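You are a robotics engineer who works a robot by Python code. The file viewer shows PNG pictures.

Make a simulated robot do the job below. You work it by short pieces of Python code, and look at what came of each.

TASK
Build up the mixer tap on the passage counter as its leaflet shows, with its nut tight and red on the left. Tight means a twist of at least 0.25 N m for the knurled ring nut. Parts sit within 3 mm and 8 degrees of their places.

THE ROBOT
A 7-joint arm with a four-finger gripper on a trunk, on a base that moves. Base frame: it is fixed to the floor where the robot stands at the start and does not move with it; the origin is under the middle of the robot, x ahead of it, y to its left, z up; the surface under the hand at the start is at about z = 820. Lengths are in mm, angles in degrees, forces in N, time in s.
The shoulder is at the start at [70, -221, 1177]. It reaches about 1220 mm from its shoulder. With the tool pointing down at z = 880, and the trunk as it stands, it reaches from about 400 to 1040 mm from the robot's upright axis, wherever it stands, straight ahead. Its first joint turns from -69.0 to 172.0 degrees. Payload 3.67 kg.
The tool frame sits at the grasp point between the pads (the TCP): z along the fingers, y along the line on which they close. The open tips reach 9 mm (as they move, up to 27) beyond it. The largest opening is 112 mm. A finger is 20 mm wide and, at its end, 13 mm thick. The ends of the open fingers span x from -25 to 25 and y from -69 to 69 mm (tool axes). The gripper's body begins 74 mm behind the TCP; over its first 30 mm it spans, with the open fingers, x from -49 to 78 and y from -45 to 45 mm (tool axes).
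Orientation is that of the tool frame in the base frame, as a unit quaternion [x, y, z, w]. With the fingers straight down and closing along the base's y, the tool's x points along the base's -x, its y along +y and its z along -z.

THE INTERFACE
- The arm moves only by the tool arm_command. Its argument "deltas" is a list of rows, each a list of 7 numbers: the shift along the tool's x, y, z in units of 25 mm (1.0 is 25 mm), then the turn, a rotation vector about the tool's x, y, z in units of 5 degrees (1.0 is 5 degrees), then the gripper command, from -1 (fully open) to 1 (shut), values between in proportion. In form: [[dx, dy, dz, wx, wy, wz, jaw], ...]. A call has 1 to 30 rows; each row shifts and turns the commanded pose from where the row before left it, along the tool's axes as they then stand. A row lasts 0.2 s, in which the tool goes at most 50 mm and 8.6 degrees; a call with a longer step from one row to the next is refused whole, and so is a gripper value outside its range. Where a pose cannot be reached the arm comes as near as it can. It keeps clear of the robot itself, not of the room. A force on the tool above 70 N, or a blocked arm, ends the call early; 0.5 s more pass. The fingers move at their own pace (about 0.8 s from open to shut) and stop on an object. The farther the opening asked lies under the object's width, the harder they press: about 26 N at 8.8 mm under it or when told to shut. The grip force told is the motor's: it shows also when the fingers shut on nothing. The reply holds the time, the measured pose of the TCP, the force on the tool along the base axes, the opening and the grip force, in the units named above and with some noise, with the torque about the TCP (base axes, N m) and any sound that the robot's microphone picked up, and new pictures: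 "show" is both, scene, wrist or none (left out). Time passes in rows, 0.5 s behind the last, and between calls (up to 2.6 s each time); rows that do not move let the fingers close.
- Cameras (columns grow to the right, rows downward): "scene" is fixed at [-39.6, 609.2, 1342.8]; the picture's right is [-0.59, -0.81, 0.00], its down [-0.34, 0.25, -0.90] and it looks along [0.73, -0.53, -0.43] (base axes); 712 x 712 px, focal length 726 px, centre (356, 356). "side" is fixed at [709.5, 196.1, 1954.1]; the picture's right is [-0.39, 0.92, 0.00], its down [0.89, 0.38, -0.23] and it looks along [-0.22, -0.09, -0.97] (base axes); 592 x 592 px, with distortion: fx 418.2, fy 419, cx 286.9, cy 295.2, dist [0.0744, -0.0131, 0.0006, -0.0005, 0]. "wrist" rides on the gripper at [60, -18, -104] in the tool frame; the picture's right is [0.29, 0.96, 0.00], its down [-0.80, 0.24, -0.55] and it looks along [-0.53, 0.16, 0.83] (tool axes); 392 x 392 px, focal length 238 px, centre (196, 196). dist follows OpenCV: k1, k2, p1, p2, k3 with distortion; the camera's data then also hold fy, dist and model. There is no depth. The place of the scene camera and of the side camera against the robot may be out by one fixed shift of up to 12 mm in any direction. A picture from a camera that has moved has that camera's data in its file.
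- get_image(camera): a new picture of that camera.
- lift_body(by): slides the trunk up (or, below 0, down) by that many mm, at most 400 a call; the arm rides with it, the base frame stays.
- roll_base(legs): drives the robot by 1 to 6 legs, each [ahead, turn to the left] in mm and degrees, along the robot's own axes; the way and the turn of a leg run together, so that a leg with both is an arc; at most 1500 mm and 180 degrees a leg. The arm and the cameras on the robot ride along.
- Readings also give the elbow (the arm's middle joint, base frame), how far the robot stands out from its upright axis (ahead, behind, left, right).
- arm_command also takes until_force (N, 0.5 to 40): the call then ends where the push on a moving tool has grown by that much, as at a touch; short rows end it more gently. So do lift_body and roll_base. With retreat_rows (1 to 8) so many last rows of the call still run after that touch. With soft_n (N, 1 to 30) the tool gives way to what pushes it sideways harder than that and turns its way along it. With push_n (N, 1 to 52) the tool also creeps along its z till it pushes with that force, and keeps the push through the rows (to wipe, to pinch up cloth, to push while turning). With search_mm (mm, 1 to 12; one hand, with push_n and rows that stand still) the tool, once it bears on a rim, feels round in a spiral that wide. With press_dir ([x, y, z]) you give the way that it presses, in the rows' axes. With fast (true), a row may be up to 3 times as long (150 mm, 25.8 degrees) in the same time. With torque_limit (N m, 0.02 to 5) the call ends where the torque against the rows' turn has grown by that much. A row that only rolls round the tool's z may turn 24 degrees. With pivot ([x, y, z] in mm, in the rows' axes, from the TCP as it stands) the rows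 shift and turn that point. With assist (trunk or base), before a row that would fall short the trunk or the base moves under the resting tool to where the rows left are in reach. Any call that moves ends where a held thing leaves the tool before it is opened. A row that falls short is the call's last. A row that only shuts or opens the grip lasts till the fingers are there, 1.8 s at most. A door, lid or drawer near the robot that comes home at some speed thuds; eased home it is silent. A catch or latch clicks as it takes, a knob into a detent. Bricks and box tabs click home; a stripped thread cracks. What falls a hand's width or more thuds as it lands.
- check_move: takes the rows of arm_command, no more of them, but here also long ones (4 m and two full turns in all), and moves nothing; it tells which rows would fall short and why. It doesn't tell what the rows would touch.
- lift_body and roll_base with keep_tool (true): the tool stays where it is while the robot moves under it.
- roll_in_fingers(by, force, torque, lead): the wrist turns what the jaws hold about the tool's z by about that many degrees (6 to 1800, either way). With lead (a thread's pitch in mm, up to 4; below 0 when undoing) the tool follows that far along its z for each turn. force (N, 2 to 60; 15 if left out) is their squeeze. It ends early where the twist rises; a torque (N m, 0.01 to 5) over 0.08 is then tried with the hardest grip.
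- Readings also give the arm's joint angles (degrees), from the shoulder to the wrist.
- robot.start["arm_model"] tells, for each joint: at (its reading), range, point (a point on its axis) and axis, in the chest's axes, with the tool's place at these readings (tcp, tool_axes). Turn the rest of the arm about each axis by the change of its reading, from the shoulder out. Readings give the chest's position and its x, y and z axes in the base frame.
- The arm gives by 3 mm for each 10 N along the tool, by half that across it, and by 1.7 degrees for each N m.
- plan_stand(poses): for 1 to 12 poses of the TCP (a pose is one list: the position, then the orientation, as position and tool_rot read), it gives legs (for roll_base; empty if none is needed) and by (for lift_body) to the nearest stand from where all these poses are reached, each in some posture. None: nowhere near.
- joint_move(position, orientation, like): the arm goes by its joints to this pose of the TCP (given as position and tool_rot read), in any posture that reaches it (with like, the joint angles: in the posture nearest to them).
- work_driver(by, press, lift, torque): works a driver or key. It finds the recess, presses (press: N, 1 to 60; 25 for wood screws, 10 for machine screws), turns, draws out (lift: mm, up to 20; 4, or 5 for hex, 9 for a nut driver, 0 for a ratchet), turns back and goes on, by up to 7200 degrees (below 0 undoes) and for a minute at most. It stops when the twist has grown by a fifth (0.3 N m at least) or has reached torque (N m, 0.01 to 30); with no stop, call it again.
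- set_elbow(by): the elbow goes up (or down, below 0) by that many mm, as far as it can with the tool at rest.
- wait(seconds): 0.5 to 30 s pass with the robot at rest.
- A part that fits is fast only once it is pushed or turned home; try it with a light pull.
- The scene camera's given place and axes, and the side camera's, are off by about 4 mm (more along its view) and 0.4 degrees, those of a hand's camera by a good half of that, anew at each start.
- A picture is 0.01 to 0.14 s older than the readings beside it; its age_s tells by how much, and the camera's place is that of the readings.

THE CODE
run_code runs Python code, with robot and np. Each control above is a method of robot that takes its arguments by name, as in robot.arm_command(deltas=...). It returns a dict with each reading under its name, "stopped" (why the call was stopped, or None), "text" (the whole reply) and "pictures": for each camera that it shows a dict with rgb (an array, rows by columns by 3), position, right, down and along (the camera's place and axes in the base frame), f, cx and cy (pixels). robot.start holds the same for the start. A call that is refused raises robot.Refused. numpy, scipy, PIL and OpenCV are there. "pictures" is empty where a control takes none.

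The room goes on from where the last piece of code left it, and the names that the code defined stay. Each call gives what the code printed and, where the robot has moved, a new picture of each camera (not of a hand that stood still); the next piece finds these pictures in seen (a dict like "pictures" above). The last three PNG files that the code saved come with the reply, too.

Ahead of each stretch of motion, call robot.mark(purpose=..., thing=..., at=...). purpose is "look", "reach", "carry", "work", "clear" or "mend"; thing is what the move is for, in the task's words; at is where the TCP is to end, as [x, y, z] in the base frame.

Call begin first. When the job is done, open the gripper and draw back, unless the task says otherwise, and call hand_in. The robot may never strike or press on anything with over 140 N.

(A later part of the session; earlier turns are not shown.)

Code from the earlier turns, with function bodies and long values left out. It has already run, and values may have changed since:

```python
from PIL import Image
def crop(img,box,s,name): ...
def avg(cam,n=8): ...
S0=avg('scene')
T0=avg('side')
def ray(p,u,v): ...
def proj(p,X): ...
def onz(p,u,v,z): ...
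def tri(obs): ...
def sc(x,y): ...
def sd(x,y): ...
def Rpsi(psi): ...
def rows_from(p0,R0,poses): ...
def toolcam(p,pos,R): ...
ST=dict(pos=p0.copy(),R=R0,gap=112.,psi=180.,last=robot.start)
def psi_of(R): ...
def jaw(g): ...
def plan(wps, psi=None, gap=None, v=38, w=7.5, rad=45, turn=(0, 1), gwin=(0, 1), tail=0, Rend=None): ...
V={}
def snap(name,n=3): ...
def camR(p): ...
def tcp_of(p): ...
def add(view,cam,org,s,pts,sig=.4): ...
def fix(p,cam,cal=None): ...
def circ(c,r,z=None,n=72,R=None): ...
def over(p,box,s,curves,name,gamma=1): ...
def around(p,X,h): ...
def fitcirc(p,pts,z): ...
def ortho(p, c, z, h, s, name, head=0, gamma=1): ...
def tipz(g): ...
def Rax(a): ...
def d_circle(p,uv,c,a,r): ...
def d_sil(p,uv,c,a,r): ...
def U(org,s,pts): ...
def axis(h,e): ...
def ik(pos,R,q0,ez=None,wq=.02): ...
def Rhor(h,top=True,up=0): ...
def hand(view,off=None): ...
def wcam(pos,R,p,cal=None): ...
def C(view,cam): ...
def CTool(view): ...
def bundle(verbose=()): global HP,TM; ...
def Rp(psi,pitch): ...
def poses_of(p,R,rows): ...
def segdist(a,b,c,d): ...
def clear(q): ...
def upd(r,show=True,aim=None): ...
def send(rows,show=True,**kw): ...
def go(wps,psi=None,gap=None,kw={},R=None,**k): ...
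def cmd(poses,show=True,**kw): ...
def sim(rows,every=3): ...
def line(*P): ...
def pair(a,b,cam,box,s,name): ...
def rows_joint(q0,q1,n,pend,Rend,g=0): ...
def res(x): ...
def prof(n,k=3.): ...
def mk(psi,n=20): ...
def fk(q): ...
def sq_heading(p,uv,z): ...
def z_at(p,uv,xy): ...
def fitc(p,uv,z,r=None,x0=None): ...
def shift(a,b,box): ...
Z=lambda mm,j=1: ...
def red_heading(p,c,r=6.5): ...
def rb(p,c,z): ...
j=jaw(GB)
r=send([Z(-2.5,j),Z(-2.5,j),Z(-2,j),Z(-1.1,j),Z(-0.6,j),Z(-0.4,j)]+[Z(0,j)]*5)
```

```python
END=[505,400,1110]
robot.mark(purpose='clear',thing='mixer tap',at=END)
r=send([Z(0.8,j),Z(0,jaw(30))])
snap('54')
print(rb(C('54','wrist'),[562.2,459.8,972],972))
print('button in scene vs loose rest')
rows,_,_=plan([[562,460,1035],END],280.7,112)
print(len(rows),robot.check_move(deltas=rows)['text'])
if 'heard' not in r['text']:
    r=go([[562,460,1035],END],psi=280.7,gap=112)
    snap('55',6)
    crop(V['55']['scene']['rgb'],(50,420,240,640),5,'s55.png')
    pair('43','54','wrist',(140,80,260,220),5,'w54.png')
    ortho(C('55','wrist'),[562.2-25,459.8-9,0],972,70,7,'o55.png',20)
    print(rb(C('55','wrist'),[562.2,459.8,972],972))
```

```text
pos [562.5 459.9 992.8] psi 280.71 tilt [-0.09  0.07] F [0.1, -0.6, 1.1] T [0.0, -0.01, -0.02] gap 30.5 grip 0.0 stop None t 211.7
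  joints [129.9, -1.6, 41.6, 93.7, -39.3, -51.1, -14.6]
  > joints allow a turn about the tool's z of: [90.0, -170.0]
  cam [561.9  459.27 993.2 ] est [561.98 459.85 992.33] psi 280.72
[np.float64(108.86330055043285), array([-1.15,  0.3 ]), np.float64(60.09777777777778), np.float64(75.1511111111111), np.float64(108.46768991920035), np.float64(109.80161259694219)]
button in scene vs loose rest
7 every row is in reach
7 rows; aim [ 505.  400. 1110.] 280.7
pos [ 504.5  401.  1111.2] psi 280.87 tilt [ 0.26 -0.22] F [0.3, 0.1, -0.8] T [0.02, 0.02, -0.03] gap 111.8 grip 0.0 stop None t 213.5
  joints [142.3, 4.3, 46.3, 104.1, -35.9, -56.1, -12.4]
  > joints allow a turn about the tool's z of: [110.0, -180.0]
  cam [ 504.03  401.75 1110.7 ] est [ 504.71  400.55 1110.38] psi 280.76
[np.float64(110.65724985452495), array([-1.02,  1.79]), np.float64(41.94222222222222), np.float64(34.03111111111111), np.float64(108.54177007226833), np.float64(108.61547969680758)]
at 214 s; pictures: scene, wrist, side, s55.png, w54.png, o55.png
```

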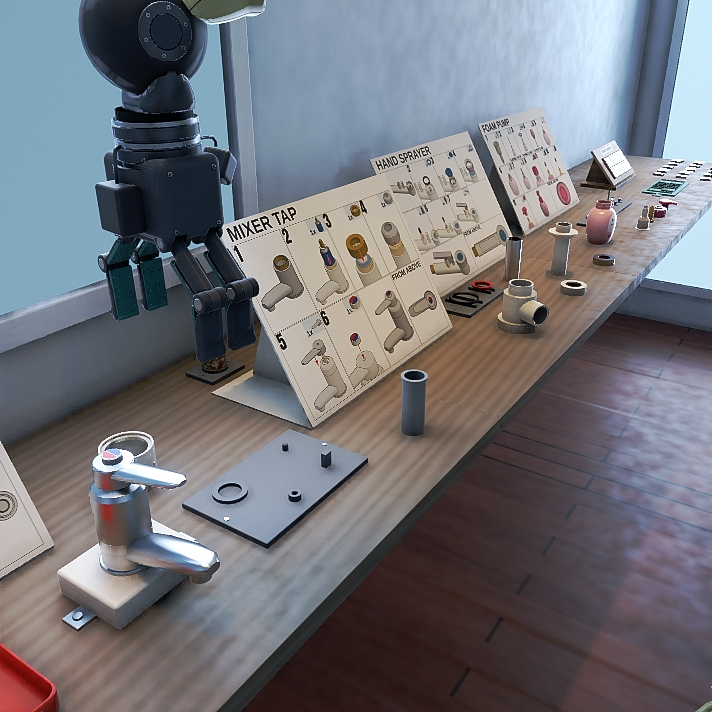

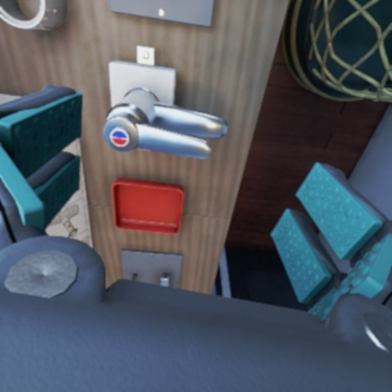

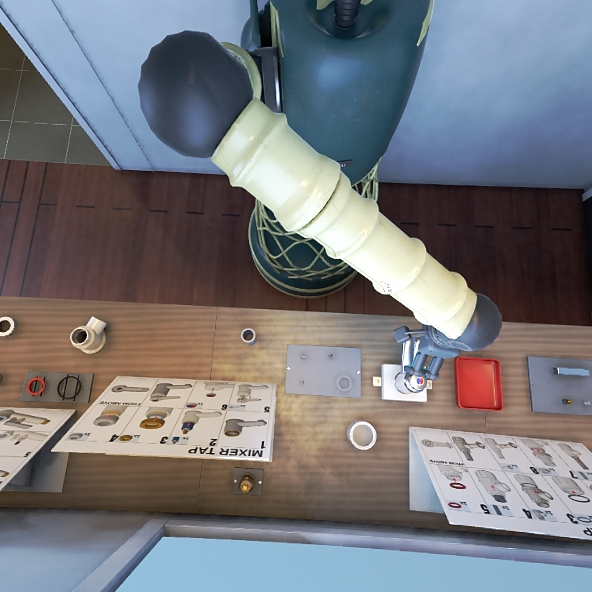

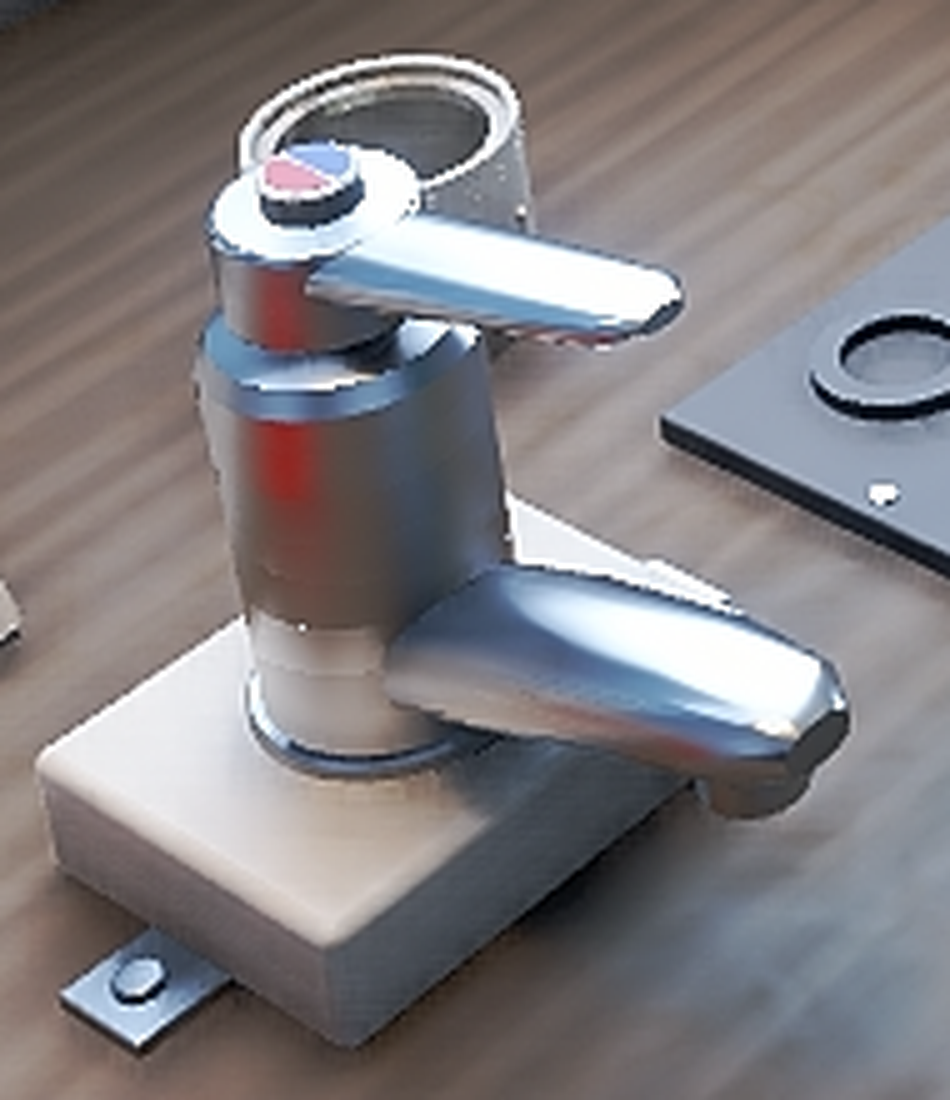

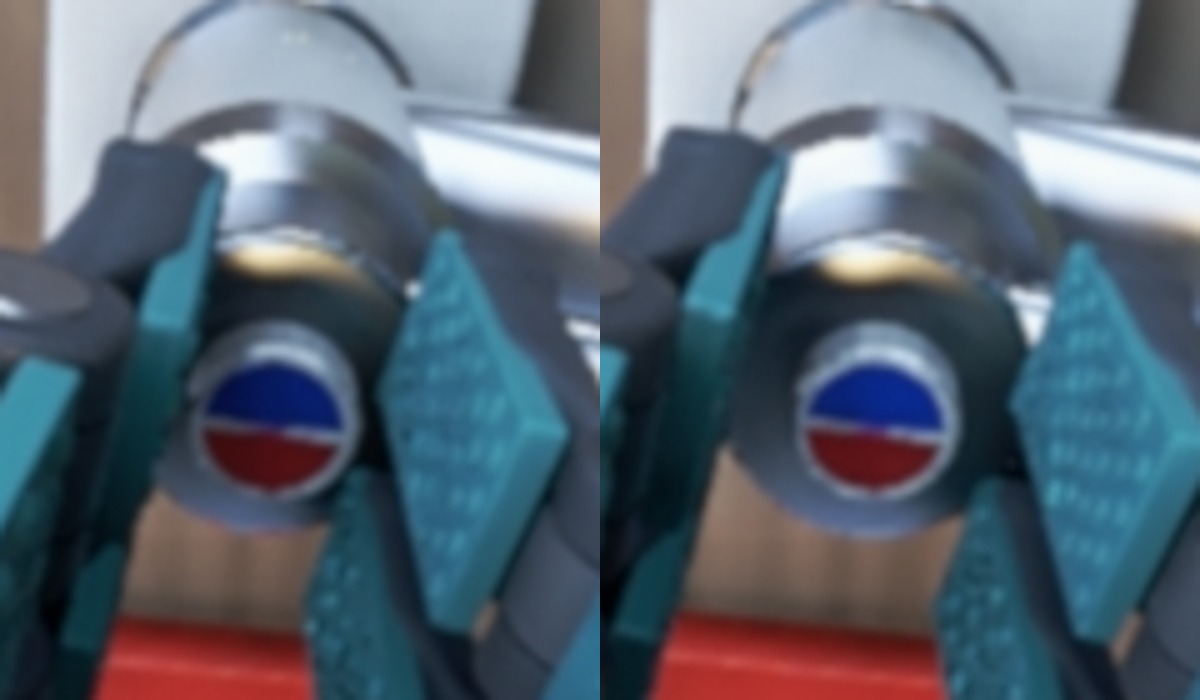

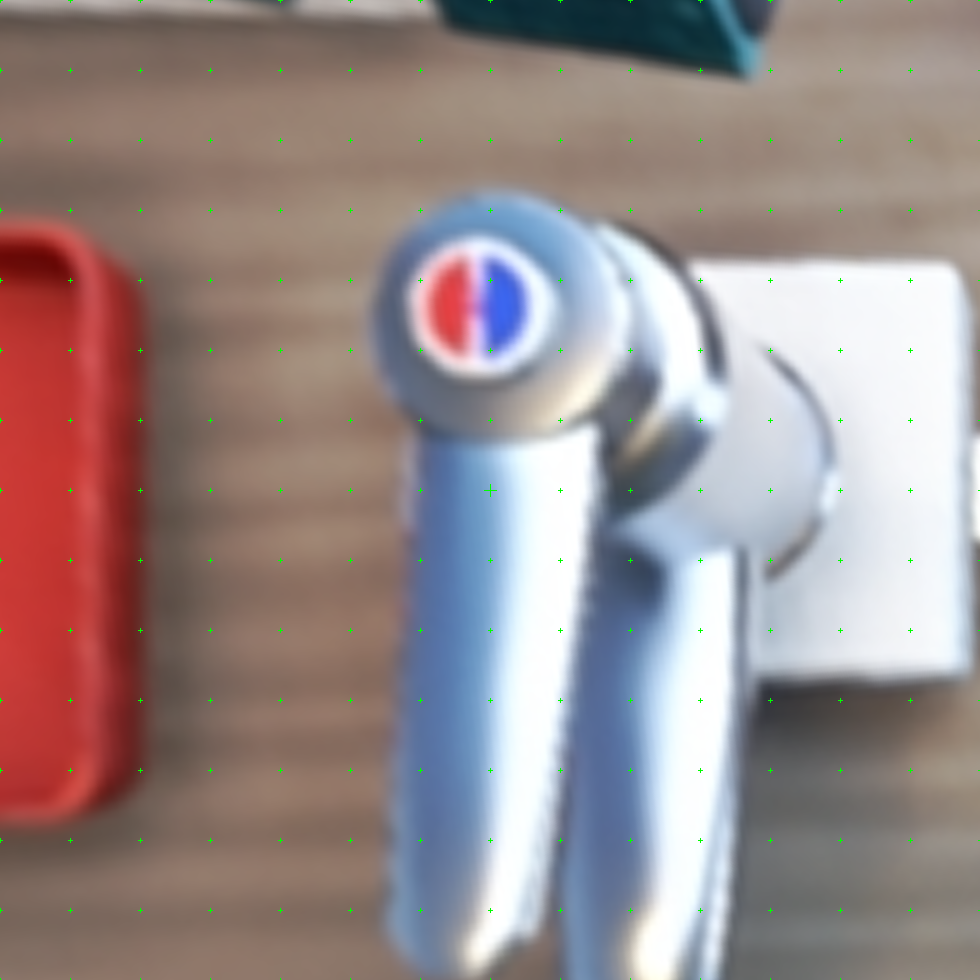

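```python
g=lambda p:p['rgb'] if isinstance(p,dict) else p
Image.fromarray(np.hstack([g(S0),V['55']['scene']['rgb']])).save('cmp_s.png')
Image.fromarray(np.vstack([g(T0)[280:560],V['55']['side']['rgb'][280:560]])).resize((1184,1120),Image.LANCZOS).save('cmp_t.png')
print('button in wrist 53->54',shift(V['53']['wrist'],V['54']['wrist'],(188,154,206,176)),'base',shift(V['53']['wrist'],V['54']['wrist'],(140,5,260,70)))
print('lever',shift(V['39']['scene'],V['55']['scene'],(135,462,195,495)),'cap',shift(V['39']['scene'],V['55']['scene'],(85,490,160,560)))
print(ST['last']['text'])
```

```text
button in wrist 53->54 [ 0.16 -0.04] base [0.51 0.24]
lever [-0.37  0.37] cap [ 0.12 -0.5 ]
time: 213.5
position: [504.5, 401.0, 1111.2]
tool_rot: [0.771, -0.637, 0.003, 0.0]
contact_force: [0.3, 0.1, -0.8]
torque: [0.02, 0.02, -0.03]
finger_gap: 111.8
grip_force: 0.0
joint angles: [142.3, 4.3, 46.3, 104.1, -35.9, -56.1, -12.4]
elbow: [472.3, -10.4, 1577.4]
joints allow a turn about the tool's z of: [110.0, -180.0]
trunk travel left (down, up): [-629.0, 211.0]
robot x, y, heading: [1.7, 2.2, 28.3]
stands out: [715.0, 280.0, 300.0, 320.0]
chest position: [0.3, 0.6, 1180.9]
chest axes: [[0.8803, 0.4744, -0.0001], [-0.4744, 0.8803, 0.0002], [0.0002, -0.0001, 1.0]]
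at 214 s; pictures: cmp_s.png, cmp_t.png
```

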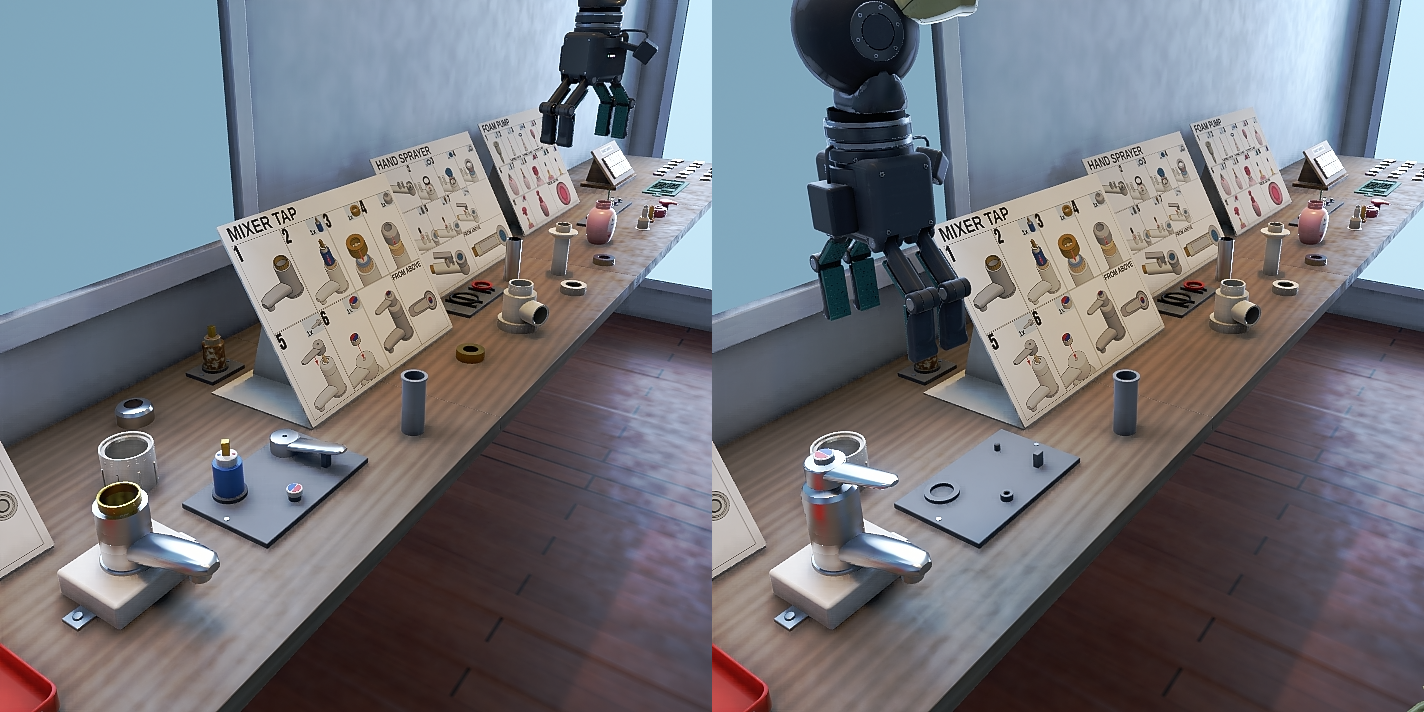

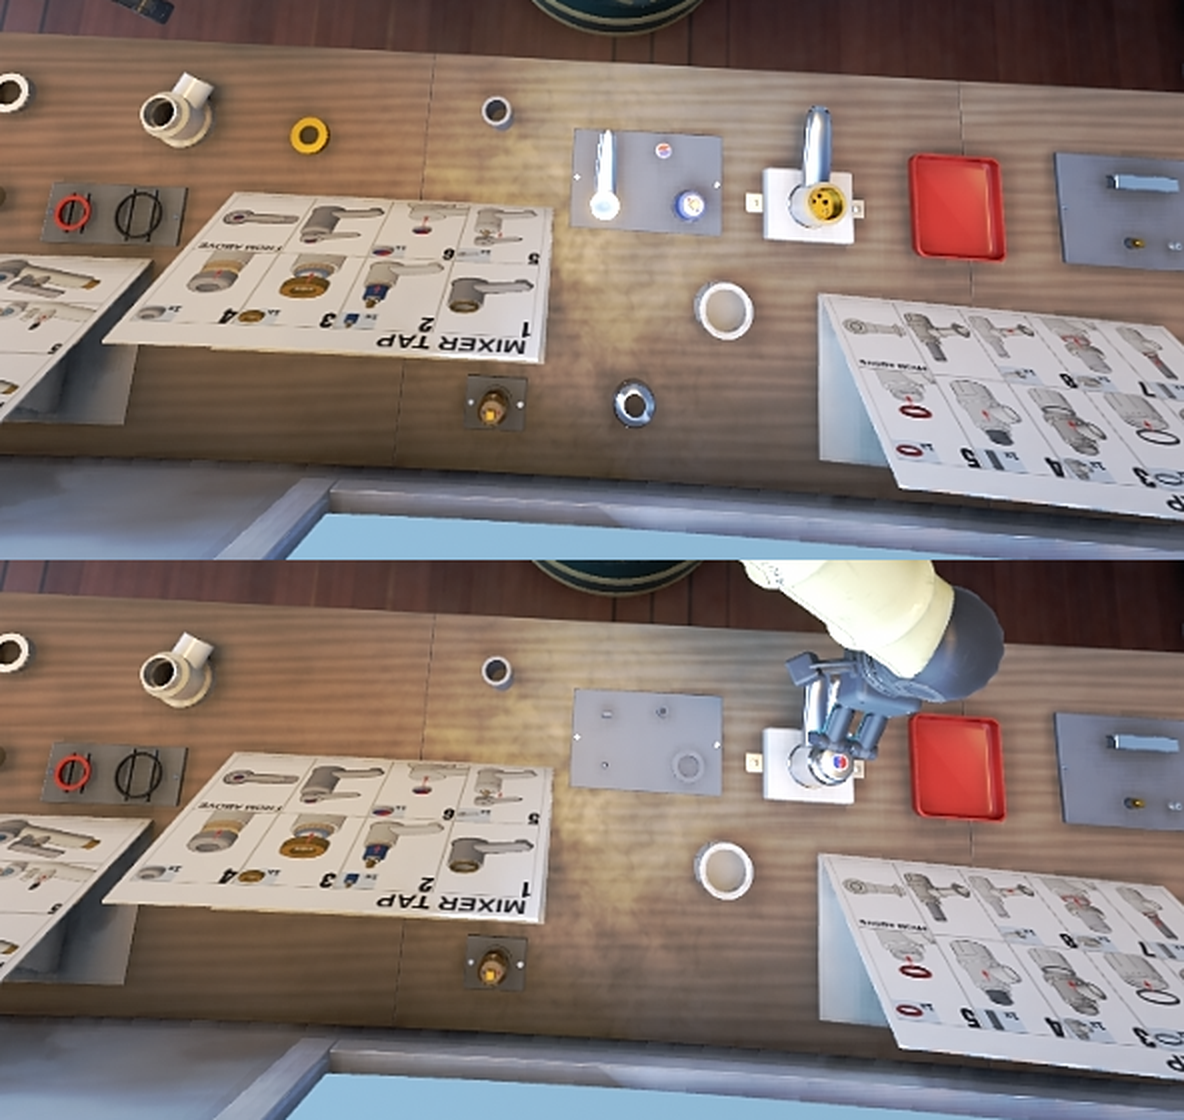

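Request:
hand_in()

```text
Handed in.
```

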